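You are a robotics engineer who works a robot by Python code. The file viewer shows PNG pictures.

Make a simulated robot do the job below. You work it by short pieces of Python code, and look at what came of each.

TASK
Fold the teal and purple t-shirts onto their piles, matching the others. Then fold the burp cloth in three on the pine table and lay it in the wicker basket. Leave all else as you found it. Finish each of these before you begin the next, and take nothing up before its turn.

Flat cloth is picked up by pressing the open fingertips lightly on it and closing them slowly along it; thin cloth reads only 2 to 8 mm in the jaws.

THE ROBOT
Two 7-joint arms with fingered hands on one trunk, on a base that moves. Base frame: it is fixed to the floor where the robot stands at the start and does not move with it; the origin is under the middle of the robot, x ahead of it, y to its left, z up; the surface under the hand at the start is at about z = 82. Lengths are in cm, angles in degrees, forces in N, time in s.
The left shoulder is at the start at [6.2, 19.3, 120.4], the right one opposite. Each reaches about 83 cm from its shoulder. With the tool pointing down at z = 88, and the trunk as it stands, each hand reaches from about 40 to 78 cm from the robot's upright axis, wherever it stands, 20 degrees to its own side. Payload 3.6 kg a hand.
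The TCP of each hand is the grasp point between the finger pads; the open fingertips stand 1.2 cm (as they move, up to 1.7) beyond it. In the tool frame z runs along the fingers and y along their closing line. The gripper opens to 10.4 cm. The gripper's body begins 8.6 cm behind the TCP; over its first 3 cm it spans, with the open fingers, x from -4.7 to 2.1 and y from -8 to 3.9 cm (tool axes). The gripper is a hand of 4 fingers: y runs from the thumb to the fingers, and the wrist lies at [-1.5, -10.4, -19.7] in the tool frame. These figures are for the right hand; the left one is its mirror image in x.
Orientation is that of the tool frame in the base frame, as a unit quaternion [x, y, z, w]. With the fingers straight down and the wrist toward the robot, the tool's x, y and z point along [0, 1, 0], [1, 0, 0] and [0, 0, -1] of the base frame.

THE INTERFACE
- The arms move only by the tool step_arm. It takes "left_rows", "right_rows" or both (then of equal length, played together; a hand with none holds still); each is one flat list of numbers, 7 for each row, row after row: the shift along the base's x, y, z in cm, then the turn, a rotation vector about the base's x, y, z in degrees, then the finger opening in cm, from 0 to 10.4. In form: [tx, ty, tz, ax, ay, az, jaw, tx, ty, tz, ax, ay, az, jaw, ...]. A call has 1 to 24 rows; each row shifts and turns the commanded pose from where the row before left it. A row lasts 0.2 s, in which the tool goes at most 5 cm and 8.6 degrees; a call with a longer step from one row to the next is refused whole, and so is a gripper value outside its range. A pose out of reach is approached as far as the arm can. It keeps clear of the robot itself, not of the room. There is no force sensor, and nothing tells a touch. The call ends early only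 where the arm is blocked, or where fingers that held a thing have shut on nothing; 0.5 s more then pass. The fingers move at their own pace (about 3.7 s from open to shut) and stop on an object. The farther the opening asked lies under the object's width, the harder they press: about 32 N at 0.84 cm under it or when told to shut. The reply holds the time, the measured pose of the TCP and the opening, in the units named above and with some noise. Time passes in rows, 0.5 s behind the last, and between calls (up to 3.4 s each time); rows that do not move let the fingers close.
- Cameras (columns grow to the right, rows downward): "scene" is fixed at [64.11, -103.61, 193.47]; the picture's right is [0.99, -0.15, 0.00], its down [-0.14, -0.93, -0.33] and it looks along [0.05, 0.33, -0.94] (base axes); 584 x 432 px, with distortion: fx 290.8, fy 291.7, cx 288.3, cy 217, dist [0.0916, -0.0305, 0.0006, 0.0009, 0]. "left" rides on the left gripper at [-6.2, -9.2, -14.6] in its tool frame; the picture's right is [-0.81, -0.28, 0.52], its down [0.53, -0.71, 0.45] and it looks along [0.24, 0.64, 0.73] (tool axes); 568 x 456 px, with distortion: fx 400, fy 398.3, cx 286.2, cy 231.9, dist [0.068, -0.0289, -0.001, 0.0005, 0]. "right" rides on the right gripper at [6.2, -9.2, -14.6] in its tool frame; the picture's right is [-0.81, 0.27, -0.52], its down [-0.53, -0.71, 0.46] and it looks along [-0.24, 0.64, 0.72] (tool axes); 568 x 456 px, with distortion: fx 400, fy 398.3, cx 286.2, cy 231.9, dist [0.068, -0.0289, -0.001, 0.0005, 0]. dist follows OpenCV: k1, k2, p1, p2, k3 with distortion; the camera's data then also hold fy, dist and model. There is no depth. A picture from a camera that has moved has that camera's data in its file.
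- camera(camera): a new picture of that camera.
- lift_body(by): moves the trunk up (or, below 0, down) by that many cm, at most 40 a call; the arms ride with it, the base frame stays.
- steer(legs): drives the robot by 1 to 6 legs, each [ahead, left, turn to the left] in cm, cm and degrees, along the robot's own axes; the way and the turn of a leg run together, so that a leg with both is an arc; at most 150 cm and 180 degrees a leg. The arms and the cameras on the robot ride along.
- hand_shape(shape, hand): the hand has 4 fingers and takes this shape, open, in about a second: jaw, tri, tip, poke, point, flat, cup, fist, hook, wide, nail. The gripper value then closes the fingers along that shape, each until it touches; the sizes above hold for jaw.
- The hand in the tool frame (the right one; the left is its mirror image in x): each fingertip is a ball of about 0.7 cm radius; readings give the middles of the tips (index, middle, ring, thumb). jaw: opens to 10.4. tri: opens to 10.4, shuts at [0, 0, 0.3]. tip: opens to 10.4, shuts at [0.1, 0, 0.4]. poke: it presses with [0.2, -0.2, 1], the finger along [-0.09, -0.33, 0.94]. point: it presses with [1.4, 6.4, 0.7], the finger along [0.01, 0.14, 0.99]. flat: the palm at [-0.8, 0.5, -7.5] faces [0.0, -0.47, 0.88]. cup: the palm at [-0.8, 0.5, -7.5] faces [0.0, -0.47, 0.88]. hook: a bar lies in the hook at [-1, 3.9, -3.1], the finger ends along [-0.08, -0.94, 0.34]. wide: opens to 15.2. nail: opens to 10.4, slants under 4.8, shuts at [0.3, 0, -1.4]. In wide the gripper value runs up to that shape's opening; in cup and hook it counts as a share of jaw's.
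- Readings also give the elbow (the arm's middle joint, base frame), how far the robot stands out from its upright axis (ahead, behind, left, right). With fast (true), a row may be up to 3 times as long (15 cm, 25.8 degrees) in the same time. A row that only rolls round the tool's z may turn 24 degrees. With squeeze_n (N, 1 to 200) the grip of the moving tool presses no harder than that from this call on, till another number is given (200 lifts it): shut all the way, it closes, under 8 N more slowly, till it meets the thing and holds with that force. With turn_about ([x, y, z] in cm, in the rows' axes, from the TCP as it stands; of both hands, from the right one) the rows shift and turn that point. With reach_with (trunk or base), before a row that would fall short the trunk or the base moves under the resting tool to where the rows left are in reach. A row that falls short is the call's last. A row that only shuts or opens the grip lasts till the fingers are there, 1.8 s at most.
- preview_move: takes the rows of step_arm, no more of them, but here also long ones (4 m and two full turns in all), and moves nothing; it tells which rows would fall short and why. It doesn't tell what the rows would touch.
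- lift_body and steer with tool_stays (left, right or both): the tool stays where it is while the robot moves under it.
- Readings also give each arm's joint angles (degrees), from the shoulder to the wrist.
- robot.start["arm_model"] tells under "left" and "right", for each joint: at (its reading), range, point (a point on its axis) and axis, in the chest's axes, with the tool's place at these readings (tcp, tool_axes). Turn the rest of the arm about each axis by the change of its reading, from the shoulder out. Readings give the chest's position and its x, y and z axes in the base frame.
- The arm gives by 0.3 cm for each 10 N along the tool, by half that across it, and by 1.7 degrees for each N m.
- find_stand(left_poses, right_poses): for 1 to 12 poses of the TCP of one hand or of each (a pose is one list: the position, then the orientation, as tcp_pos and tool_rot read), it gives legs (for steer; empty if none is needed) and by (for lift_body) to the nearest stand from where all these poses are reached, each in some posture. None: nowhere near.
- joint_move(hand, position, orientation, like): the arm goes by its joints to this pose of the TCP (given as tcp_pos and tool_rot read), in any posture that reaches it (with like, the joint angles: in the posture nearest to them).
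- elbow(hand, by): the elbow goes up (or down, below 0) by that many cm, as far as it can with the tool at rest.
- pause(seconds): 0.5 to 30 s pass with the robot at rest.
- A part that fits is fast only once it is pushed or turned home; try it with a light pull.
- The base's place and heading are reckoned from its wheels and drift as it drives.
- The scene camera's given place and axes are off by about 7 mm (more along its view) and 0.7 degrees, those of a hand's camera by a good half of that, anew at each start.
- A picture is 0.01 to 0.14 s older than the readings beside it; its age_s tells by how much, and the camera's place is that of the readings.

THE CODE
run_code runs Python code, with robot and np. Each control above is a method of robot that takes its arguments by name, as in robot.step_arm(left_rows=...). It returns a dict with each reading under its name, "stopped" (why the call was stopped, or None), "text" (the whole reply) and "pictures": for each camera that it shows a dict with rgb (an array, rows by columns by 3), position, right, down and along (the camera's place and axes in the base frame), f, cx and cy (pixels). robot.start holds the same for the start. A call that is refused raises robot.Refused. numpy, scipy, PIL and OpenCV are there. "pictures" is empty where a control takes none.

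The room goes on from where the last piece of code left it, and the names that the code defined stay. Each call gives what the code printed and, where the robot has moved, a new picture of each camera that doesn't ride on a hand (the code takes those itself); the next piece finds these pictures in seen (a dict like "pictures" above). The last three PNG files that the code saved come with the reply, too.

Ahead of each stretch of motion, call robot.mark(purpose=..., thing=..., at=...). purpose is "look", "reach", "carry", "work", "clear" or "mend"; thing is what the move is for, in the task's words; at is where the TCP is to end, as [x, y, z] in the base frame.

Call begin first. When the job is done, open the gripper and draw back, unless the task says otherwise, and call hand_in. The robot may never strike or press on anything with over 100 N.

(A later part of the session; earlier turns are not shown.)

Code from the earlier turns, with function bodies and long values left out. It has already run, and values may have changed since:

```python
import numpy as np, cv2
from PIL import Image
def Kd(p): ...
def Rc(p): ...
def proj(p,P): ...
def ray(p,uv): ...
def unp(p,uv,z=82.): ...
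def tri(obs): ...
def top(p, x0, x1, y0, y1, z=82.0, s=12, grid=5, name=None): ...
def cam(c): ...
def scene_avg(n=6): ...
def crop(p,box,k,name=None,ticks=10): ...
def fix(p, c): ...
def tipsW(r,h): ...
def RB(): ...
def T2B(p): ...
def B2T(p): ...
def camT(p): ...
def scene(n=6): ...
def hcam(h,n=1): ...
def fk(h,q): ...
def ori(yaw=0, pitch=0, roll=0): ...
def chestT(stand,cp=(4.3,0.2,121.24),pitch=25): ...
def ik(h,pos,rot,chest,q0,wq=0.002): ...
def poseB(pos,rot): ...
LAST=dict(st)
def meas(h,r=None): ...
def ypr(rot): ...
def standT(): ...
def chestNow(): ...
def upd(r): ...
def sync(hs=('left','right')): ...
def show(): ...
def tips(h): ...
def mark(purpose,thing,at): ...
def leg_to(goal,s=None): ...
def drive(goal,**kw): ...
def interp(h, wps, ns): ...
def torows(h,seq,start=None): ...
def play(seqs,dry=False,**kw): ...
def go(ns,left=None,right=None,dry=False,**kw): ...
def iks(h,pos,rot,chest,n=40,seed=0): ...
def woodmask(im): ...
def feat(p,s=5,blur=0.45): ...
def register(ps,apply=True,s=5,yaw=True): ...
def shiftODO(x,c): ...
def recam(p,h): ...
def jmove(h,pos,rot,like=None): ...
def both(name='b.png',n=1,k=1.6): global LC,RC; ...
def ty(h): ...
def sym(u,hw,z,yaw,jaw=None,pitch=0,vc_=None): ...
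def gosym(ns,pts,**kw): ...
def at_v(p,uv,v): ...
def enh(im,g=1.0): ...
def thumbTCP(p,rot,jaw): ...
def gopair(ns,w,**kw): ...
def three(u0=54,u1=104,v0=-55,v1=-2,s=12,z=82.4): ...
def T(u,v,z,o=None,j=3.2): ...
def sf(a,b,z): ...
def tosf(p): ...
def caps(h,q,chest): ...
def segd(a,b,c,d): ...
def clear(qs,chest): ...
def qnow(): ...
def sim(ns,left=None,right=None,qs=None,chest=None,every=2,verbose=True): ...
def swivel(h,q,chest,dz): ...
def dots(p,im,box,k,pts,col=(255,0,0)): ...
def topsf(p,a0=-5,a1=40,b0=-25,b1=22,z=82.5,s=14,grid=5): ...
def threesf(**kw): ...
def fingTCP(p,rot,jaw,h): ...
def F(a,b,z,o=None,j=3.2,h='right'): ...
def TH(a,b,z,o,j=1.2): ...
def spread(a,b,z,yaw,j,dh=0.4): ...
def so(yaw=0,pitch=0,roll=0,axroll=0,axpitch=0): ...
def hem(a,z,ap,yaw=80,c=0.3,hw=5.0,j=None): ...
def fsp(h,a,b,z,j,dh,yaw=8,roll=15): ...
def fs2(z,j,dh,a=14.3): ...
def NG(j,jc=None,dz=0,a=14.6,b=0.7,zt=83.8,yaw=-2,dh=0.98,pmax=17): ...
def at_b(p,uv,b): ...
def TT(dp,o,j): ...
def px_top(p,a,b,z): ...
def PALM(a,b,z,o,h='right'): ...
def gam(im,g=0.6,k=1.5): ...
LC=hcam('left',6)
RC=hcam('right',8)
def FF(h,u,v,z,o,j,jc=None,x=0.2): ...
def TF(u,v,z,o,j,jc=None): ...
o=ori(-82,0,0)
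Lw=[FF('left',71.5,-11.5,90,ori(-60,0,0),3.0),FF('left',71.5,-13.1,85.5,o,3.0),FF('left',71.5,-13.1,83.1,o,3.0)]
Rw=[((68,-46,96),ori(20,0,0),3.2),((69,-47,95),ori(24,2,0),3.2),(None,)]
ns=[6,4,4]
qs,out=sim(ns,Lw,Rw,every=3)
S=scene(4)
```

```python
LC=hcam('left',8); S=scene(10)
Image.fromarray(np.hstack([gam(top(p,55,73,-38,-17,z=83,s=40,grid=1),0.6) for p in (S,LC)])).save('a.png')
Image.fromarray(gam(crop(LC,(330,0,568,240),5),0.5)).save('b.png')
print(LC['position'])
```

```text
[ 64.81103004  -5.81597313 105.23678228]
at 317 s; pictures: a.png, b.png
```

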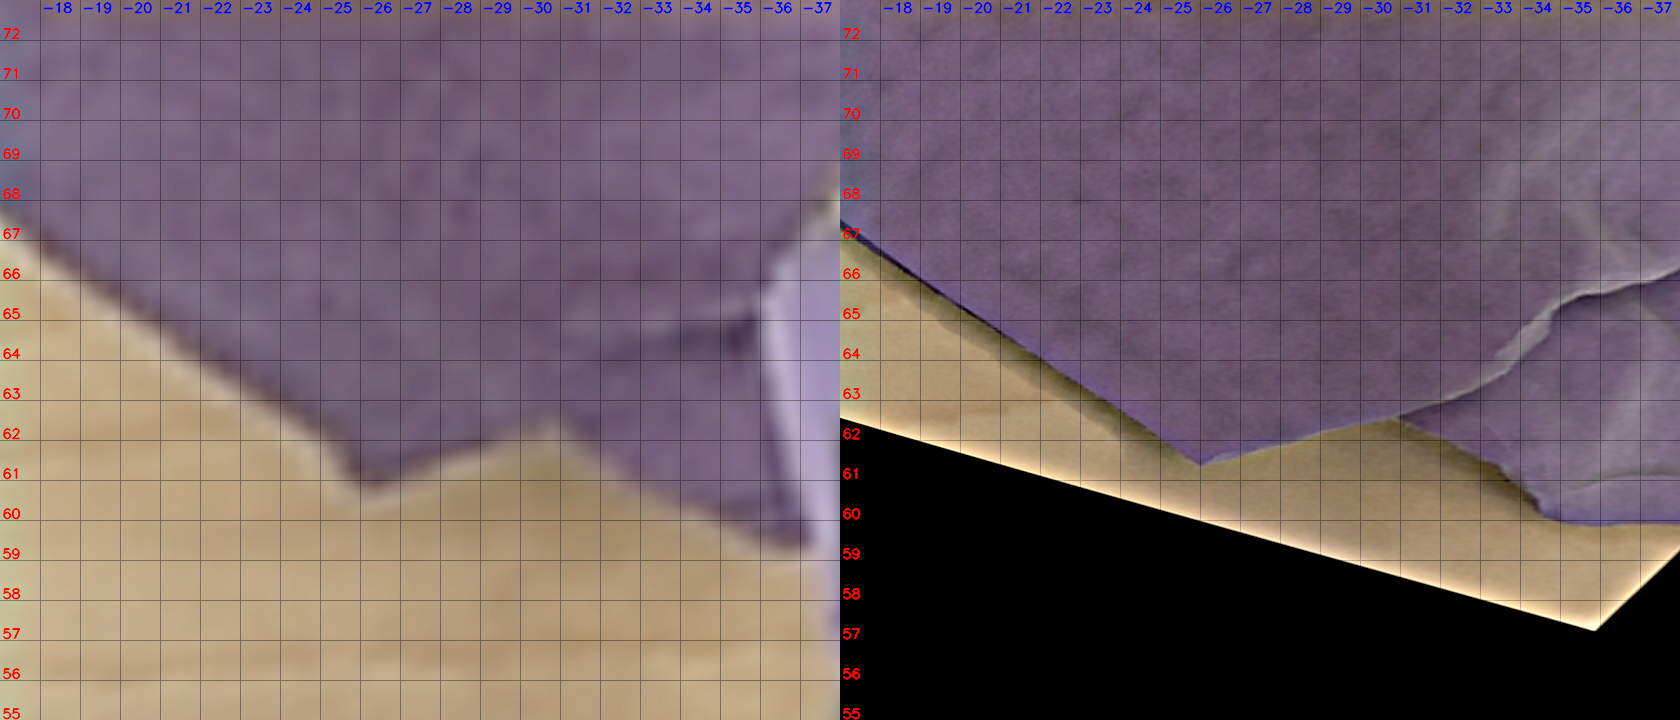

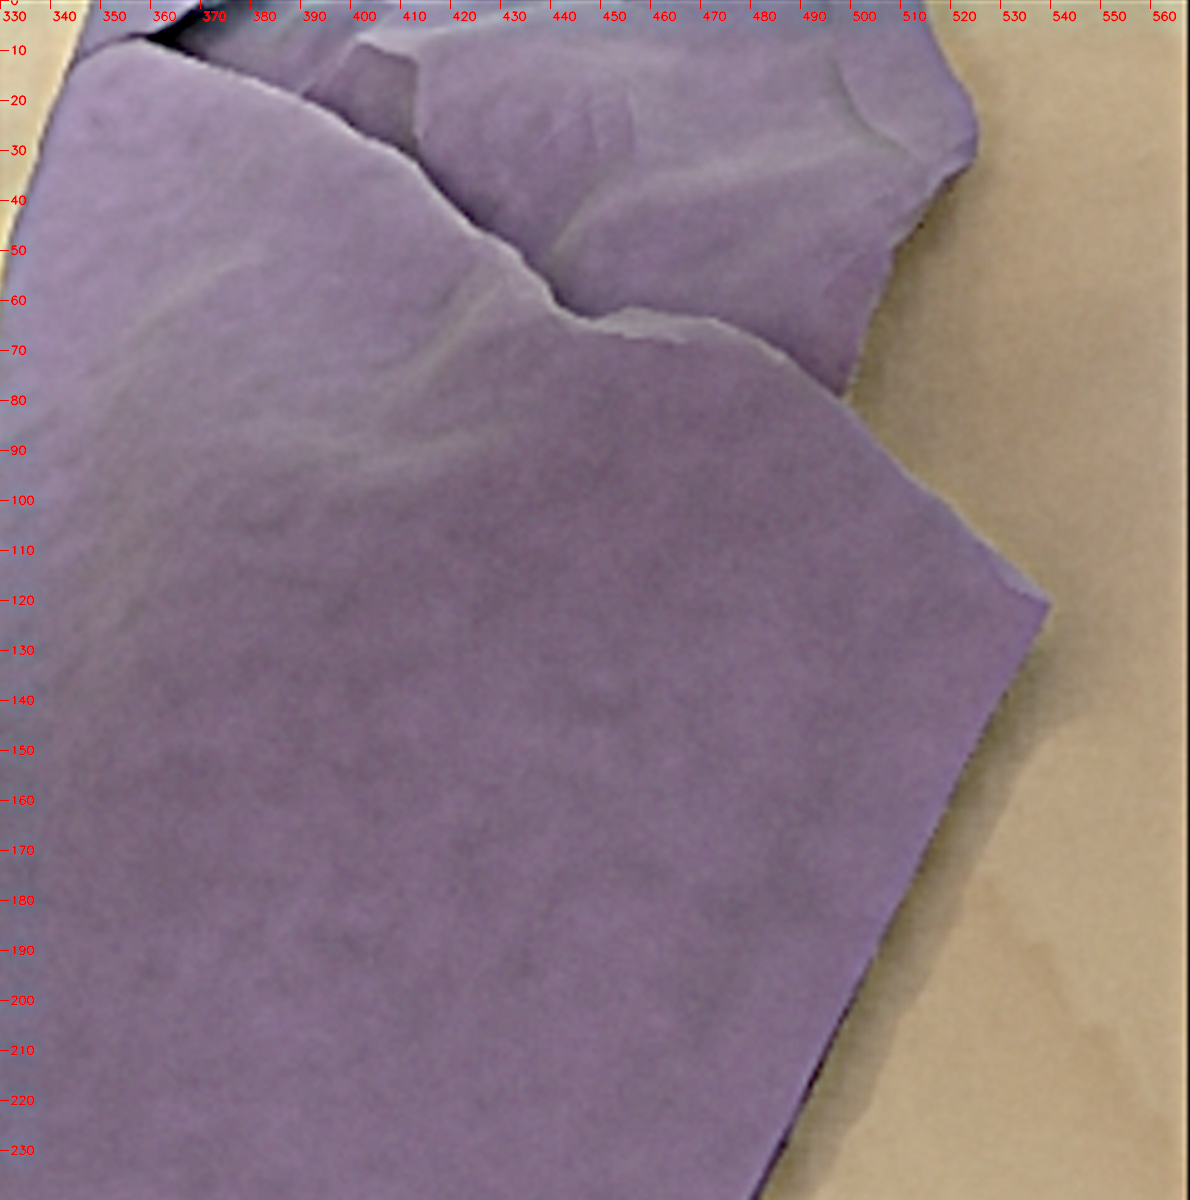

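```python
oL=ori(-85,1,0); oR=ori(0,5,0)
pl=TF(71.6,-12.0,83.05,oL,2.8); pr=TF(62.0,-26.2,83.4,oR,3.0)
up=lambda w,dz,j=None:(w[0]+[0,0,dz],w[1],w[2] if j is None else j)
Lw=[up(pl,5,2.2),up(pl,2),pl]; Rw=[((65,-33,91),ori(8,4,0),3.0),up(pr,2),pr]
ns=[5,4,3]
qs,out=sim(ns,Lw,Rw,every=3)
mark('mend','purple t-shirt',pl[0])
if max(o_[4] for o_ in out)<0.3 and min(o_[1] for o_ in out)>1:
    go(ns,Lw,Rw); both('c.png',2)
```

```text
2:17.5 fing-fing e0.0 low95palm | 5:10.9 fing-fing e0.0 low93palm | 8:7.4 fing-fing e0.0 low90palm | 11:7.4 fing-fing e0.0 low88palm
{'left': [95, 62, -100, 110, 97, -36, -42], 'right': [65, 24, -86, 129, 0, -99, 81]}
left [ 71.87 -14.27  83.42] [-85.1   1.4   0.3] jaw 2.7 err [ 0.09 -0.23  0.37] q [96, 62, -101, 110, 98, -35, -42] elb [ 57.  18. 114.]
right [ 64.12 -26.31  83.51] [-0.   5.  -0.2] jaw 3.04 err [ 0.01 -0.11  0.11] q [67, 24, -88, 129, 2, -99, 82] elb [ 50. -56.  98.]
stand [ 28.8 -23.7  -8.2] chest [ 32.9 -24.3 121.2] t 319.5
at 320 s; pictures: scene, c.png
```

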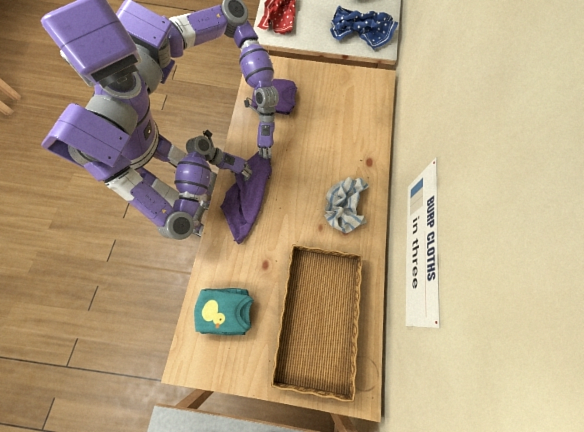

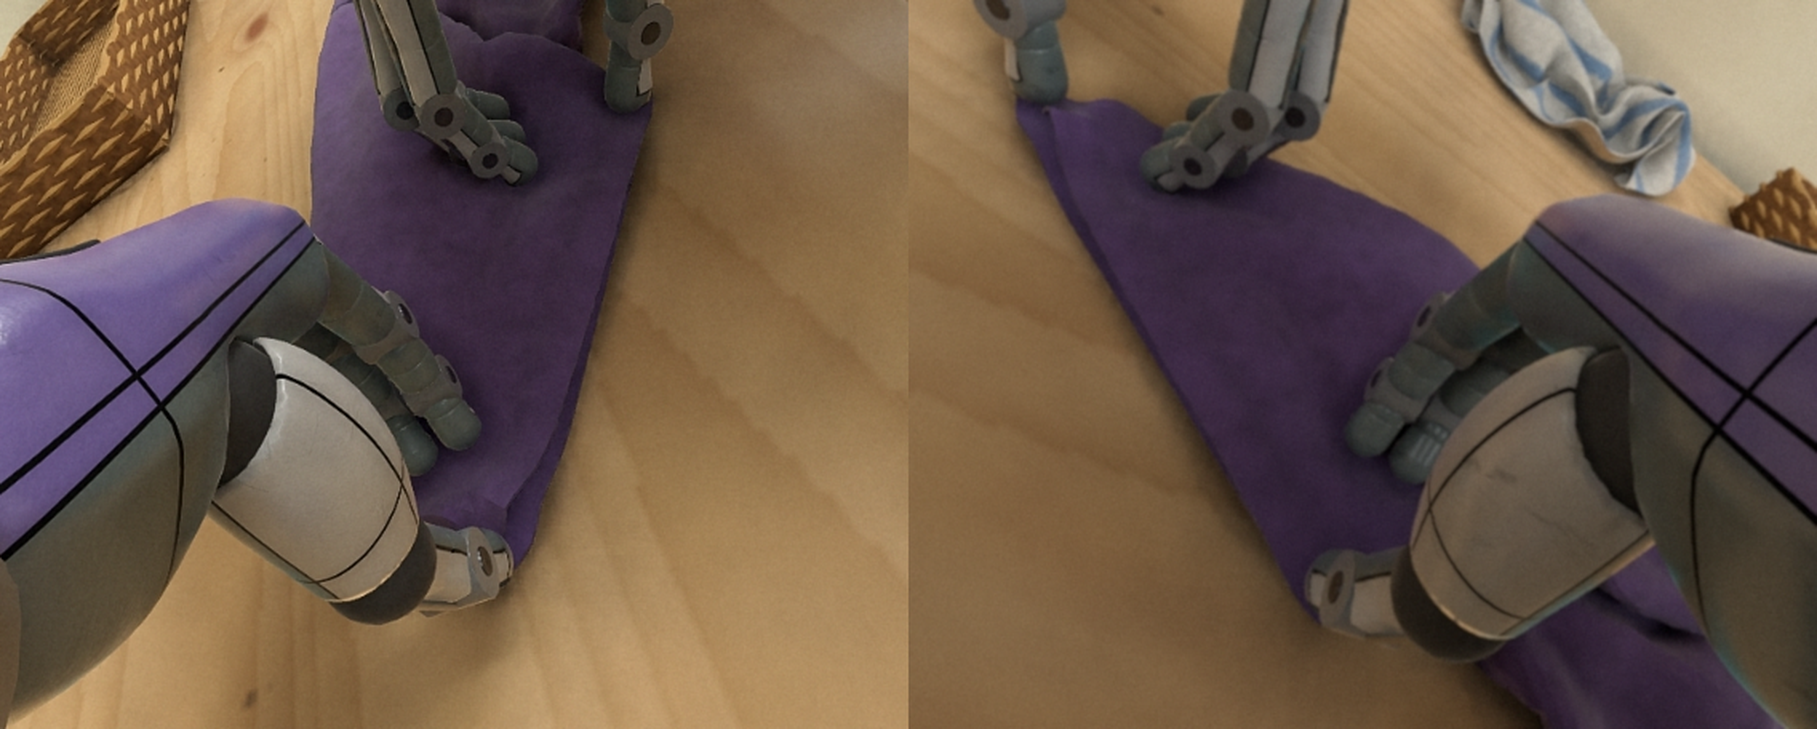

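```python
go([8,3],left=[(pl[0]+[0,0,0.03],ori(-85,2,0),0),(None,)],right=[(pr[0]+[0,0,-0.12],ori(0,4,0),0),(None,)],squeeze_n=22)
print(LAST['left_fingertips'],LAST['right_fingertips'])
mark('work','purple t-shirt',(95,-14,85))
go([5],left=[((73,-13.5,88.5),ori(-75,3,0),0)],right=[((66.5,-27.5,89.5),ori(5,4,0),0)])
both('b.png',2); S=scene(4); three(52,90,-62,2,s=10,z=83)
```

```text
left [ 71.91 -14.26  83.34] [-84.9   2.1  -0.1] jaw 0.33 err [ 0.13 -0.22  0.26] q [96, 62, -100, 110, 99, -35, -44] elb [ 57.  18. 114.]
right [ 64.17 -26.24  83.5 ] [ 0.1  4.5 -0.2] jaw 0.62 err [ 0.06 -0.04  0.22] q [67, 24, -88, 128, 2, -99, 82] elb [ 50. -56.  98.]
stand [ 28.8 -23.7  -8.2] chest [ 32.9 -24.3 121.2] t 322.3
[[-0.8, 0.72, 0.33], [0.99, 0.65, 0.26], [2.86, 0.4, 0.1], [0.05, 0.51, -0.43]] [[0.39, 1.13, 0.36], [-1.19, 1.15, 0.31], [-2.77, 0.74, 0.03], [0.01, -0.41, 0.07]]
STOPPED: stopped in row 5 (left hand): the held thing left the tool; the commanded pose is now the measured one
SHORT []
clock: 324.0
left_tcp_pos: [65.99, -34.24, 88.51]
left_tool_rot: [0.999, -0.017, -0.001, 0.027]
left_grip_width: 0.0
left_shape: jaw
left_fingertips: [[-0.67, 0.6, 0.55], [1.12, 0.35, 0.41], [2.78, 0.28, 0.0], [0.13, -0.03, 0.09]]
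left_joint angles: [100.6, 67.6, -97.9, 116.5, 92.4, -35.9, -26.0]
left_elbow: [58.8, 3.2, 116.4]
right_tcp_pos: [55.7, -45.72, 89.52]
right_tool_rot: [0.777, 0.628, 0.019, 0.028]
right_grip_width: 0.61
right_shape: jaw
right_fingertips: [[0.27, 1.12, 0.45], [-1.19, 1.15, 0.31], [-2.73, 0.51, -0.03], [0.01, -0.41, 0.07]]
right_joint angles: [74.2, 26.7, -79.8, 133.3, 14.8, -99.7, 75.2]
right_elbow: [33.4, -70.8, 101.8]
left joints allow a turn about the tool's z of: [170.0, -160.0]
right joints allow a turn about the tool's z of: [20.0, -260.0]
trunk travel left (down, up): [-43.5, 10.1]
robot x, y, heading: [20.78, -30.91, -25.2]
stands out: [48.0, 26.0, 54.0, 37.0]
chest position: [24.51, -32.65, 121.25]
chest axes: [[0.8211, -0.3847, -0.4218], [0.4242, 0.9056, 0.0], [0.3819, -0.1789, 0.9067]]
stopped in row 5 (left hand): the held thing left the tool; the commanded pose is now the measured one
left [ 73.04 -13.64  88.51] [-74.9   3.1  -0.1] jaw 0.0 err [ 0.04 -0.14  0.01] q [101, 68, -98, 116, 92, -36, -26] elb [ 55.  20. 116.]
right [ 66.55 -27.63  89.52] [ 4.9  3.9 -0.3] jaw 0.61 err [ 0.05 -0.13  0.02] q [74, 27, -80, 133, 15, -100, 75] elb [ 53. -58. 102.]
stand [ 28.8 -23.7  -8.2] chest [ 32.9 -24.2 121.2] t 324.0
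Traceback (most recent call last):
  File "code117", line 4, in <module>
    go([5],left=[((73,-13.5,88.5),ori(-75,3,0),0)],right=[((66.5,-27.5,89.5),ori(5,4,0),0)])
    ~~^^^^^^^^^^^^^^^^^^^^^^^^^^^^^^^^^^^^^^^^^^^^^^^^^^^^^^^^^^^^^^^^^^^^^^^^^^^^^^^^^^^^^^
  File "code8", line 71, in go
    r=play(seqs,dry=dry,**kw)
  File "code8", line 67, in play
    print('SHORT',bad); print(r['text']); show(); sync(list(seqs)); raise RuntimeError('stopped')
                                                                    ^^^^^^^^^^^^^^^^^^^^^^^^^^^^^
RuntimeError: stopped
at 324 s; pictures: scene
```

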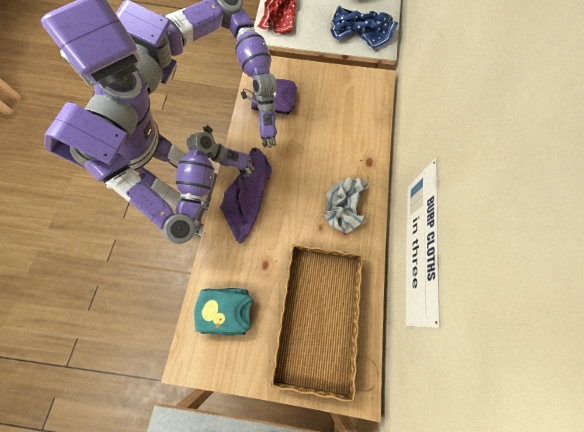

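```python
both('b.png',6); S=scene(6)
Image.fromarray(gam(crop(LC,(300,120,568,420),4),0.5)).save('a.png')
Image.fromarray(gam(crop(RC,(0,0,320,320),4),0.5)).save('c.png')
```

```text
at 324 s; pictures: b.png, a.png, c.png
```

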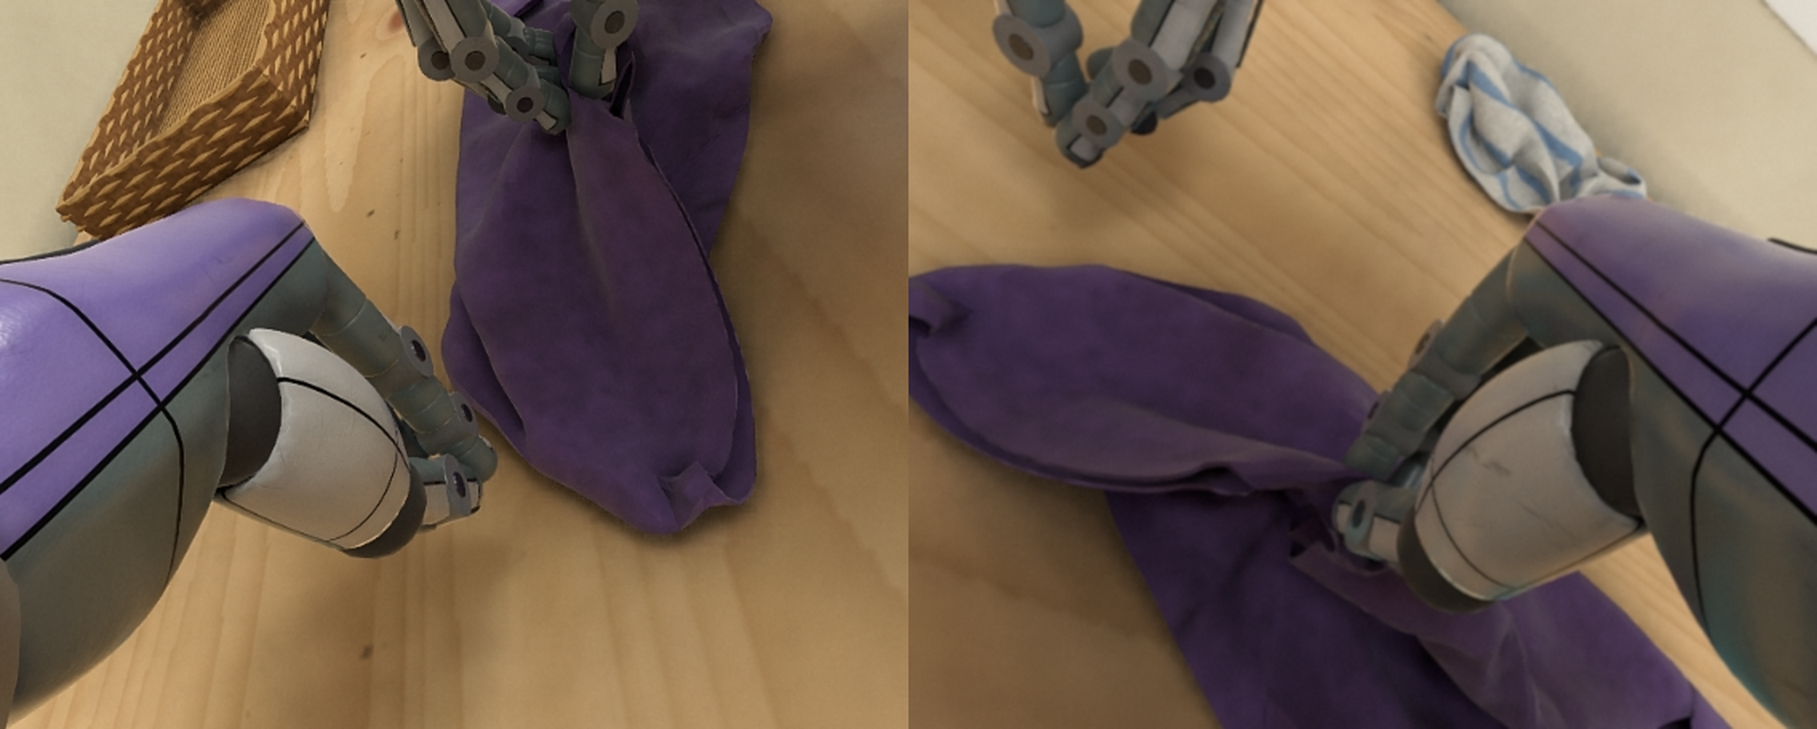

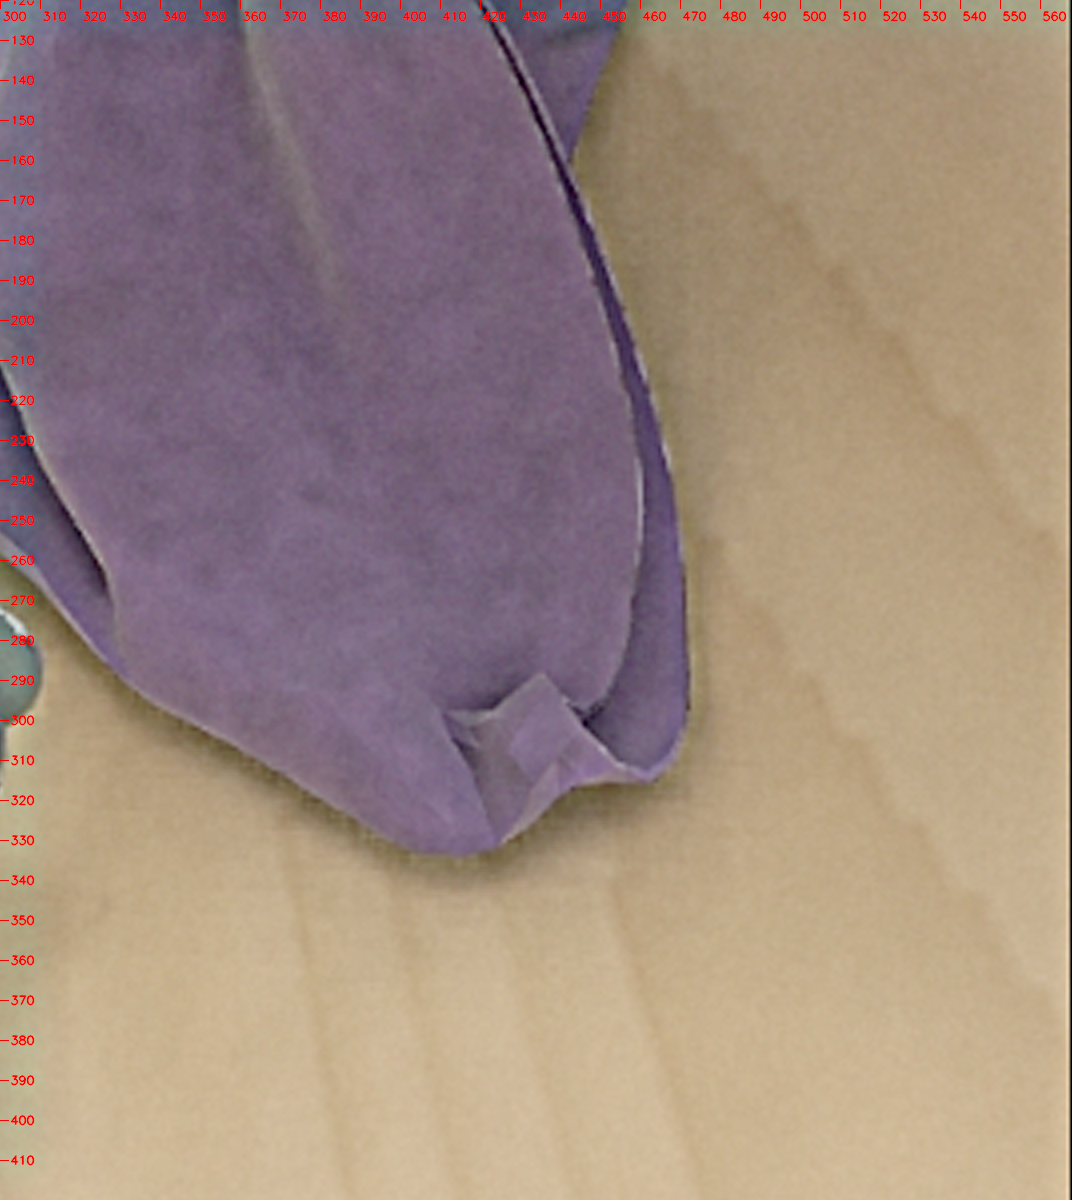

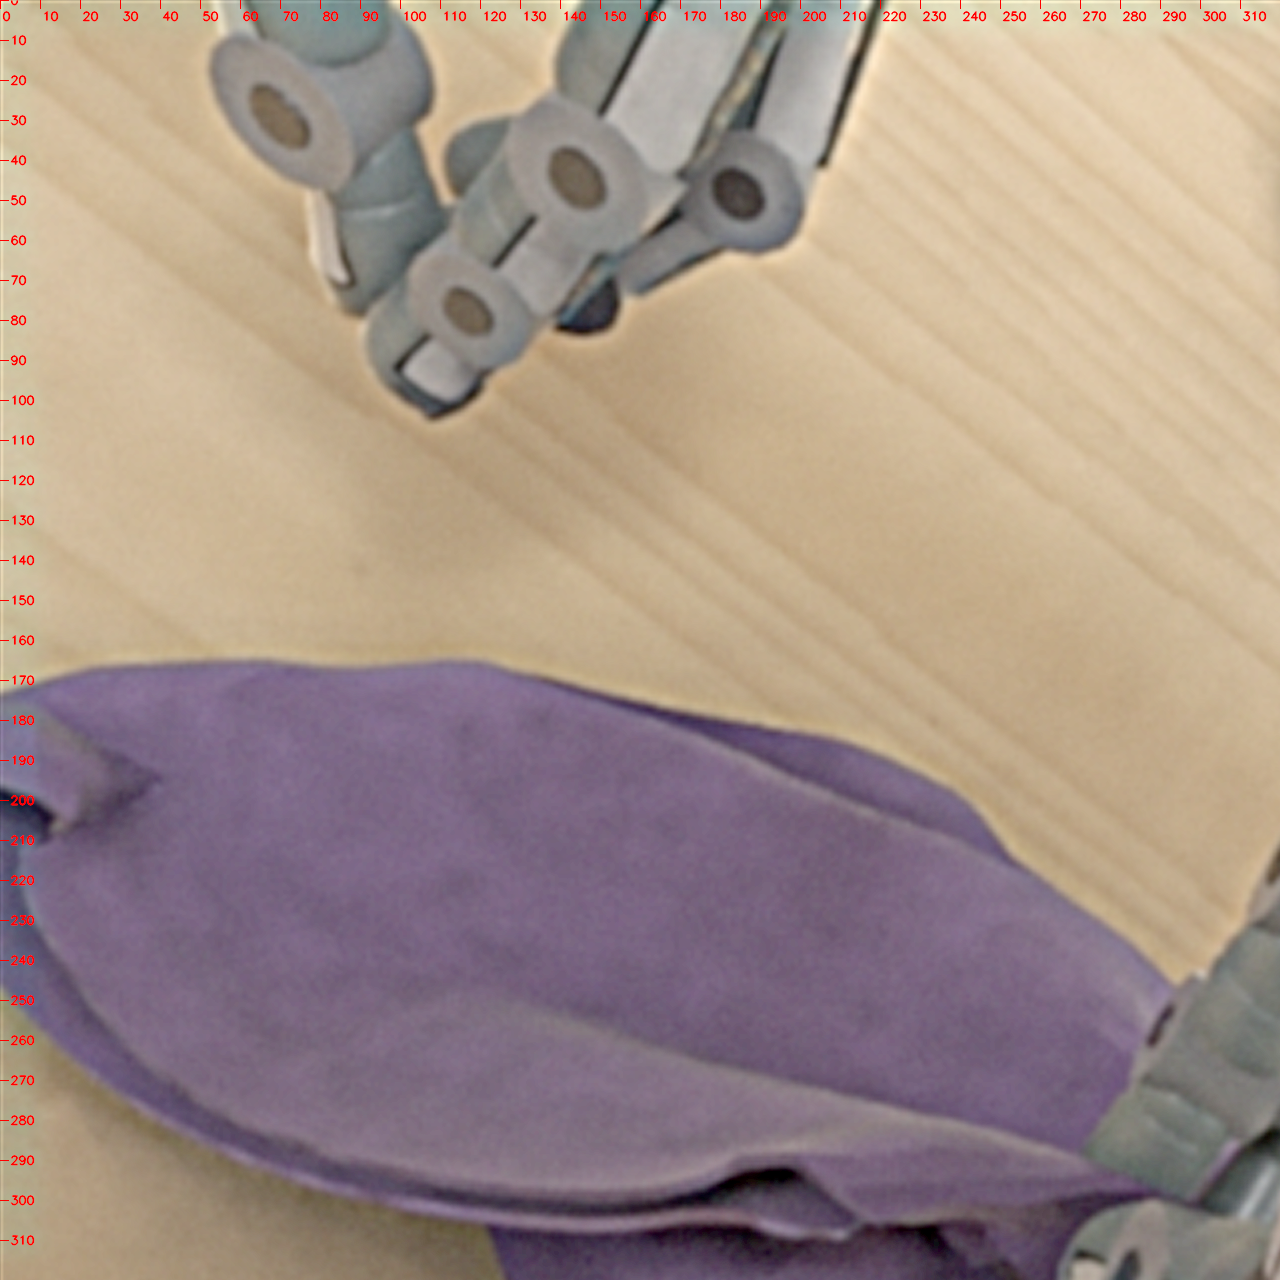

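```python
Rw=[((74,-29,98),ori(5,3,0),0),((85,-28.5,97),ori(5,3,0),0),((93,-28,88),ori(5,5,0),0)]
Lw=[((74,-5,94),ori(-62,2,0),2),((78,1,97),ori(-48,0,0),3.4),((82,2,97),ori(-40,-3,0),3.4)]
ns=[6,6,6]
qs,out=sim(ns,Lw,Rw,every=3)
mark('work','purple t-shirt',Rw[-1][0])
if max(o_[4] for o_ in out)<0.3 and min(o_[1] for o_ in out)>1:
    go(ns,Lw,Rw); both('b.png',3); S=scene(6); three(52,104,-62,2,s=10,z=83)
```

```text
2:13.5 fing-fing e0.0 low97palm | 5:17.7 fing-fing e0.0 low99palm | 8:19.1 fing-cam e0.0 low102palm | 11:19.7 fing-cam e0.0 low102palm | 14:19.2 fing-cam e0.0 low99palm | 17:19.0 fing-cam e0.0 low93palm
{'left': [111, 79, -91, 105, 92, -51, -7], 'right': [87, 9, -70, 70, 29, -63, 48]}
left [82.    1.96 97.02] [-40.2  -3.1  -0. ] jaw 3.35 err [-0.   -0.04  0.02] q [107, 79, -87, 105, 92, -52, -7] elb [ 51.  23. 119.]
right [ 93.01 -28.02  88.01] [5.1 5.  0.1] jaw 0.6 err [ 0.01 -0.02  0.01] q [86, 9, -69, 70, 28, -63, 47] elb [ 59. -50. 106.]
stand [ 28.8 -23.7  -8.2] chest [ 32.9 -24.3 121.3] t 328.2
at 328 s; pictures: scene, b.png, a.png
```

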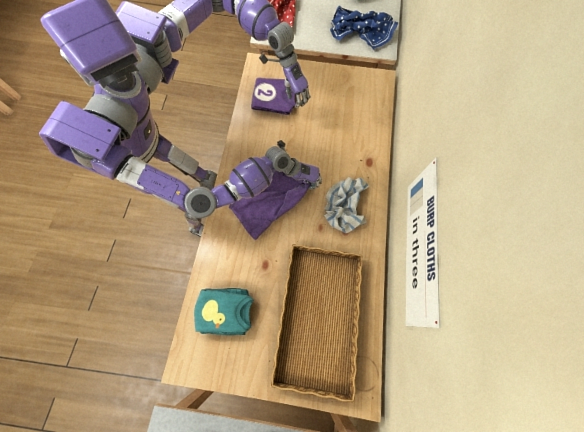

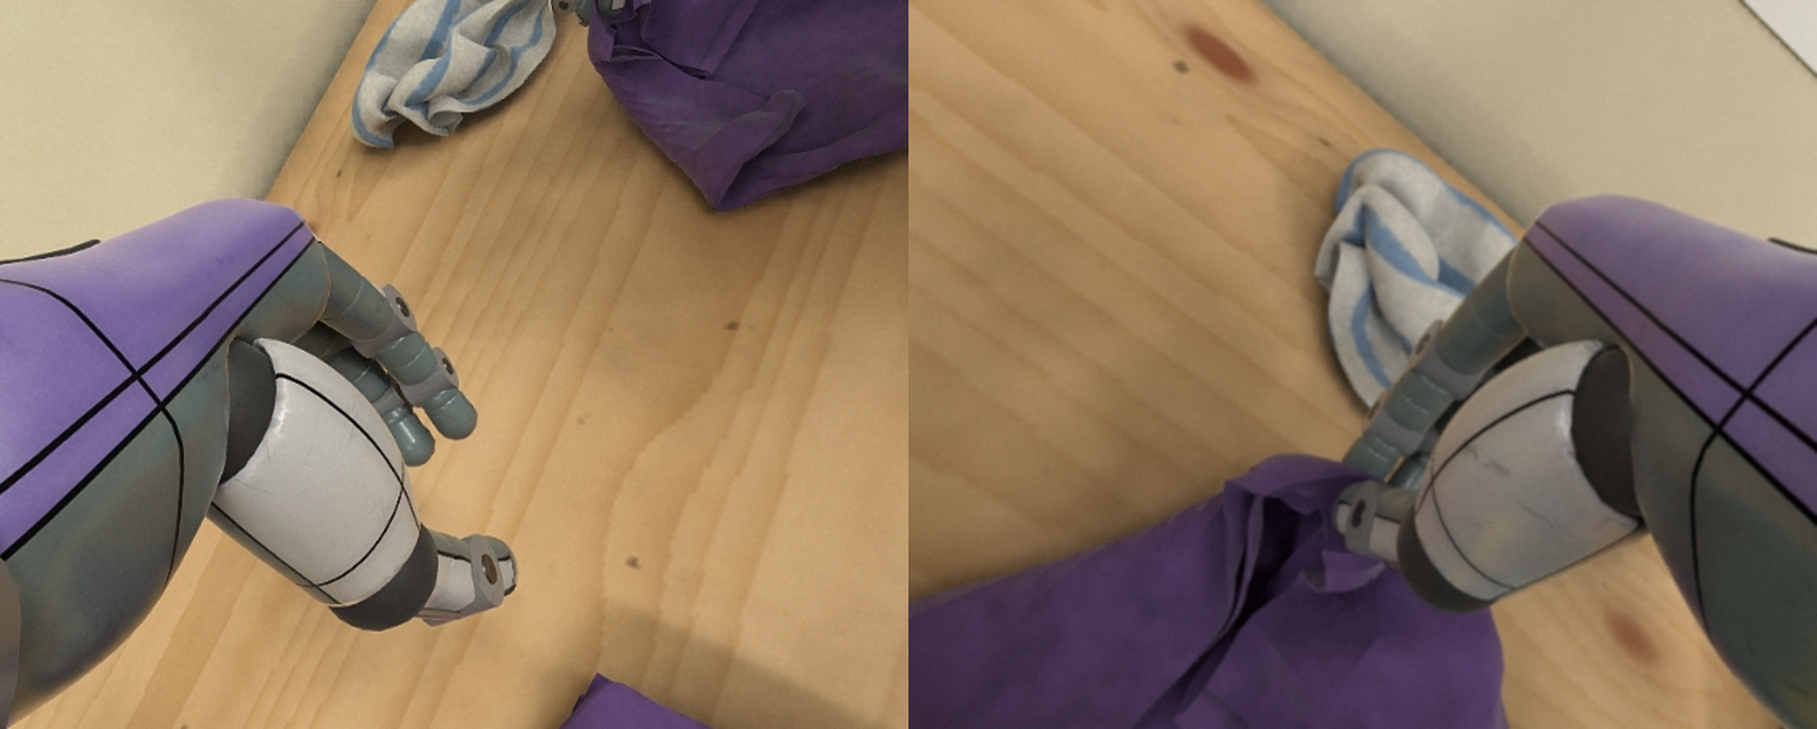

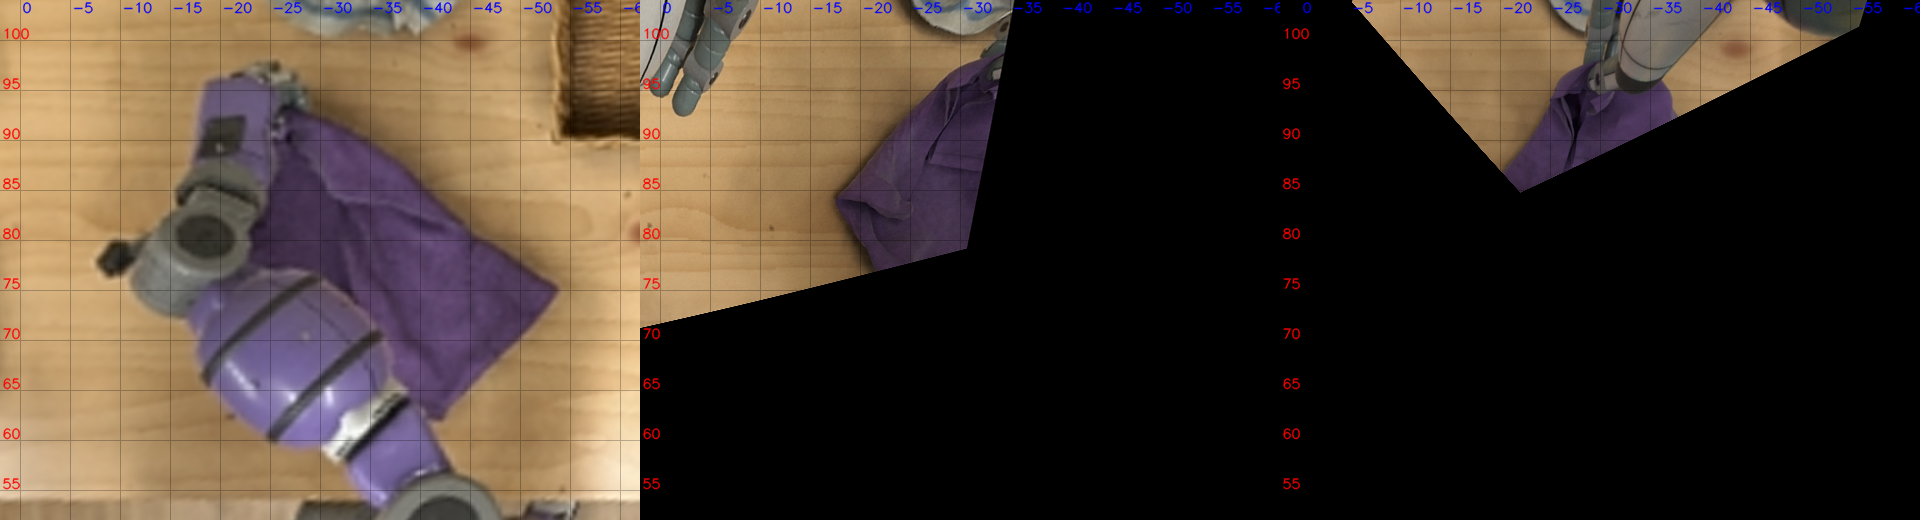

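```python
mark('clear','purple t-shirt',(78,-52,98))
go([3,4],right=[((94.5,-28.5,85),ori(5,5,0),0),(None,None,3.4)])
Rw=[((94.5,-29,90),ori(5,5,0),3.4),((86,-42,97),ori(15,0,0),3.4),((78,-52,99),ori(25,-2,0),3.4)]
Lw=[((81.5,1,97),ori(-39,-3,0),3.4),((80,-3,97),ori(-36,-3,0),3.4),((78,-7,97),ori(-32,-3,0),3.4)]
ns=[3,5,5]
qs,out=sim(ns,Lw,Rw,every=3)
go(ns,Lw,Rw); both('b.png',4); S=scene(8)
Image.fromarray(np.hstack([gam(top(p,54,102,-58,-8,z=83,s=13),0.6) for p in (S,LC,RC)])).save('a.png')
```

```text
left [81.97  1.98 97.01] [-40.3  -3.1  -0. ] jaw 3.35 err [-0.03 -0.02  0.01] q [107, 79, -87, 105, 91, -52, -7] elb [ 50.  23. 119.]
right [ 94.46 -28.51  85.04] [5.1 5.1 0.1] jaw 3.25 err [-0.04 -0.01  0.04] q [85, 6, -69, 61, 28, -56, 45] elb [ 59. -48. 106.]
stand [ 28.8 -23.7  -8.2] chest [ 32.9 -24.3 121.3] t 330.6
0:19.2 fing-cam e0.0 low92palm | 3:19.8 fing-cam e0.0 low97palm | 6:27.5 upper-upper e0.0 low102palm | 9:27.5 upper-upper e0.0 low103palm | 12:27.5 upper-upper e0.0 low103palm
{'left': [107, 74, -88, 123, 69, -57, 31], 'right': [85, 58, -54, 107, 72, -69, 10]}
left [77.98 -6.99 97.05] [-31.9  -3.    0.1] jaw 3.35 err [-0.02  0.01  0.05] q [110, 74, -91, 123, 69, -56, 31] elb [ 53.  22. 119.]
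right [ 77.93 -51.92  99.05] [25.2 -1.7  0. ] jaw 3.28 err [-0.07  0.08  0.05] q [85, 59, -54, 108, 72, -69, 10] elb [ 45. -71. 113.]
stand [ 28.8 -23.7  -8.2] chest [ 32.9 -24.3 121.2] t 333.7
at 334 s; pictures: scene, b.png, a.png
```

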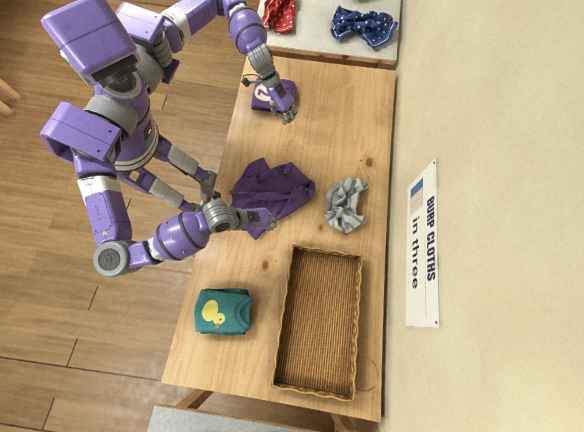

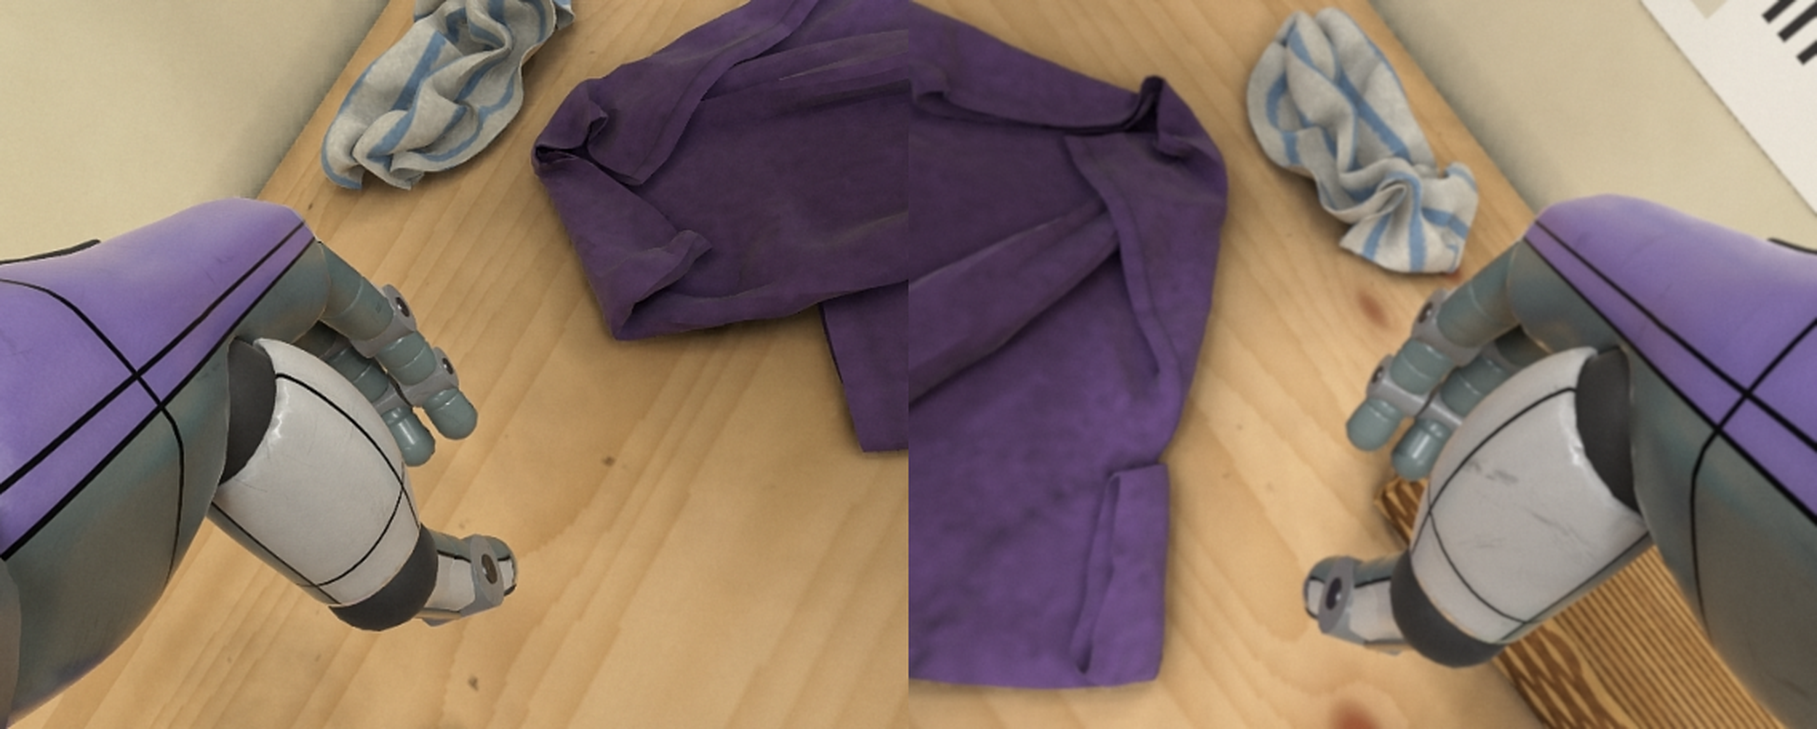

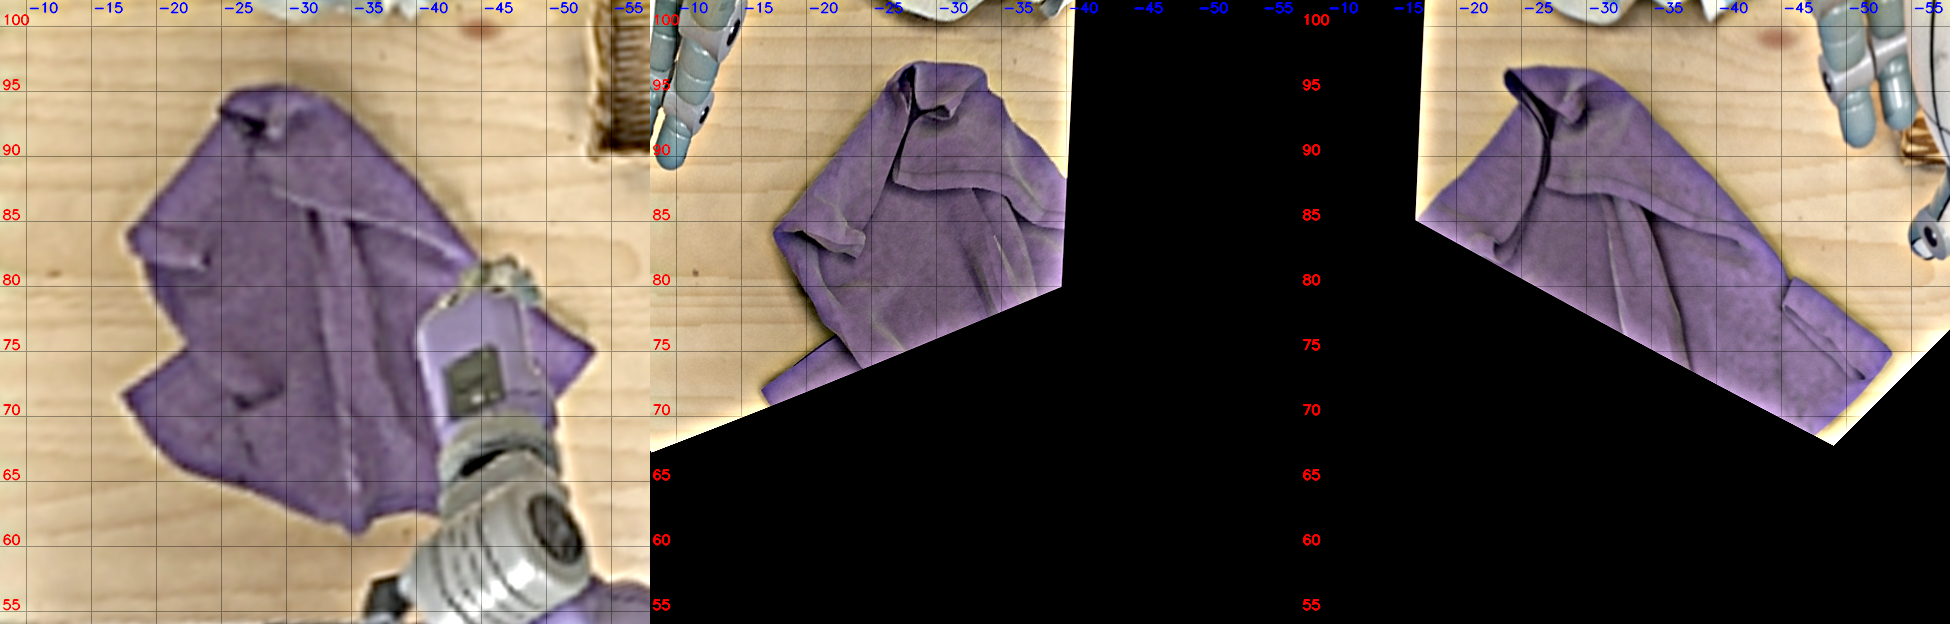

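```python
oL=ori(-20,1,0); oR=ori(40,1,0)
Lw=[((70,-20,92),ori(-25,0,0),3.2),((65,-28,87),oL,3.2)]
Rw=[((73,-49,93),ori(33,0,0),3.2),((68.5,-46,87),oR,3.2)]
ns=[5,6]
qs,out=sim(ns,Lw,Rw,every=2)
mark('reach','purple t-shirt',(66.5,-29,83.1))
if max(o_[4] for o_ in out)<0.3 and min(o_[1] for o_ in out)>1:
    go(ns,Lw,Rw); both('b.png',4); S=scene(8)
    Image.fromarray(np.hstack([gam(top(p,56,82,-56,-16,z=82.5,s=16,grid=2),0.6) for p in (S,LC,RC)])).save('a.png')
```

```text
0:27.5 upper-upper e0.0 low102palm | 2:27.5 upper-upper e0.0 low99palm | 4:22.9 fing-fing e0.0 low98palm | 6:18.6 fing-fing e0.0 low96palm | 8:14.9 fing-fing e0.0 low94palm | 10:12.1 fing-fing e0.0 low92palm
{'left': [89, 31, -98, 135, 21, -92, 92], 'right': [66, 66, -61, 123, 62, -48, 6]}
left [ 65.01 -28.01  87.02] [-20.    1.   -0.3] jaw 3.21 err [ 0.01 -0.01  0.02] q [91, 31, -100, 135, 22, -91, 93] elb [ 65.   5. 108.]
right [ 68.44 -45.97  87.02] [40.1  1.4 -0. ] jaw 3.28 err [-0.06  0.03  0.02] q [66, 66, -62, 123, 62, -47, 6] elb [ 39. -72. 110.]
stand [ 28.8 -23.7  -8.2] chest [ 32.9 -24.2 121.3] t 336.3
at 336 s; pictures: scene, b.png, a.png
```

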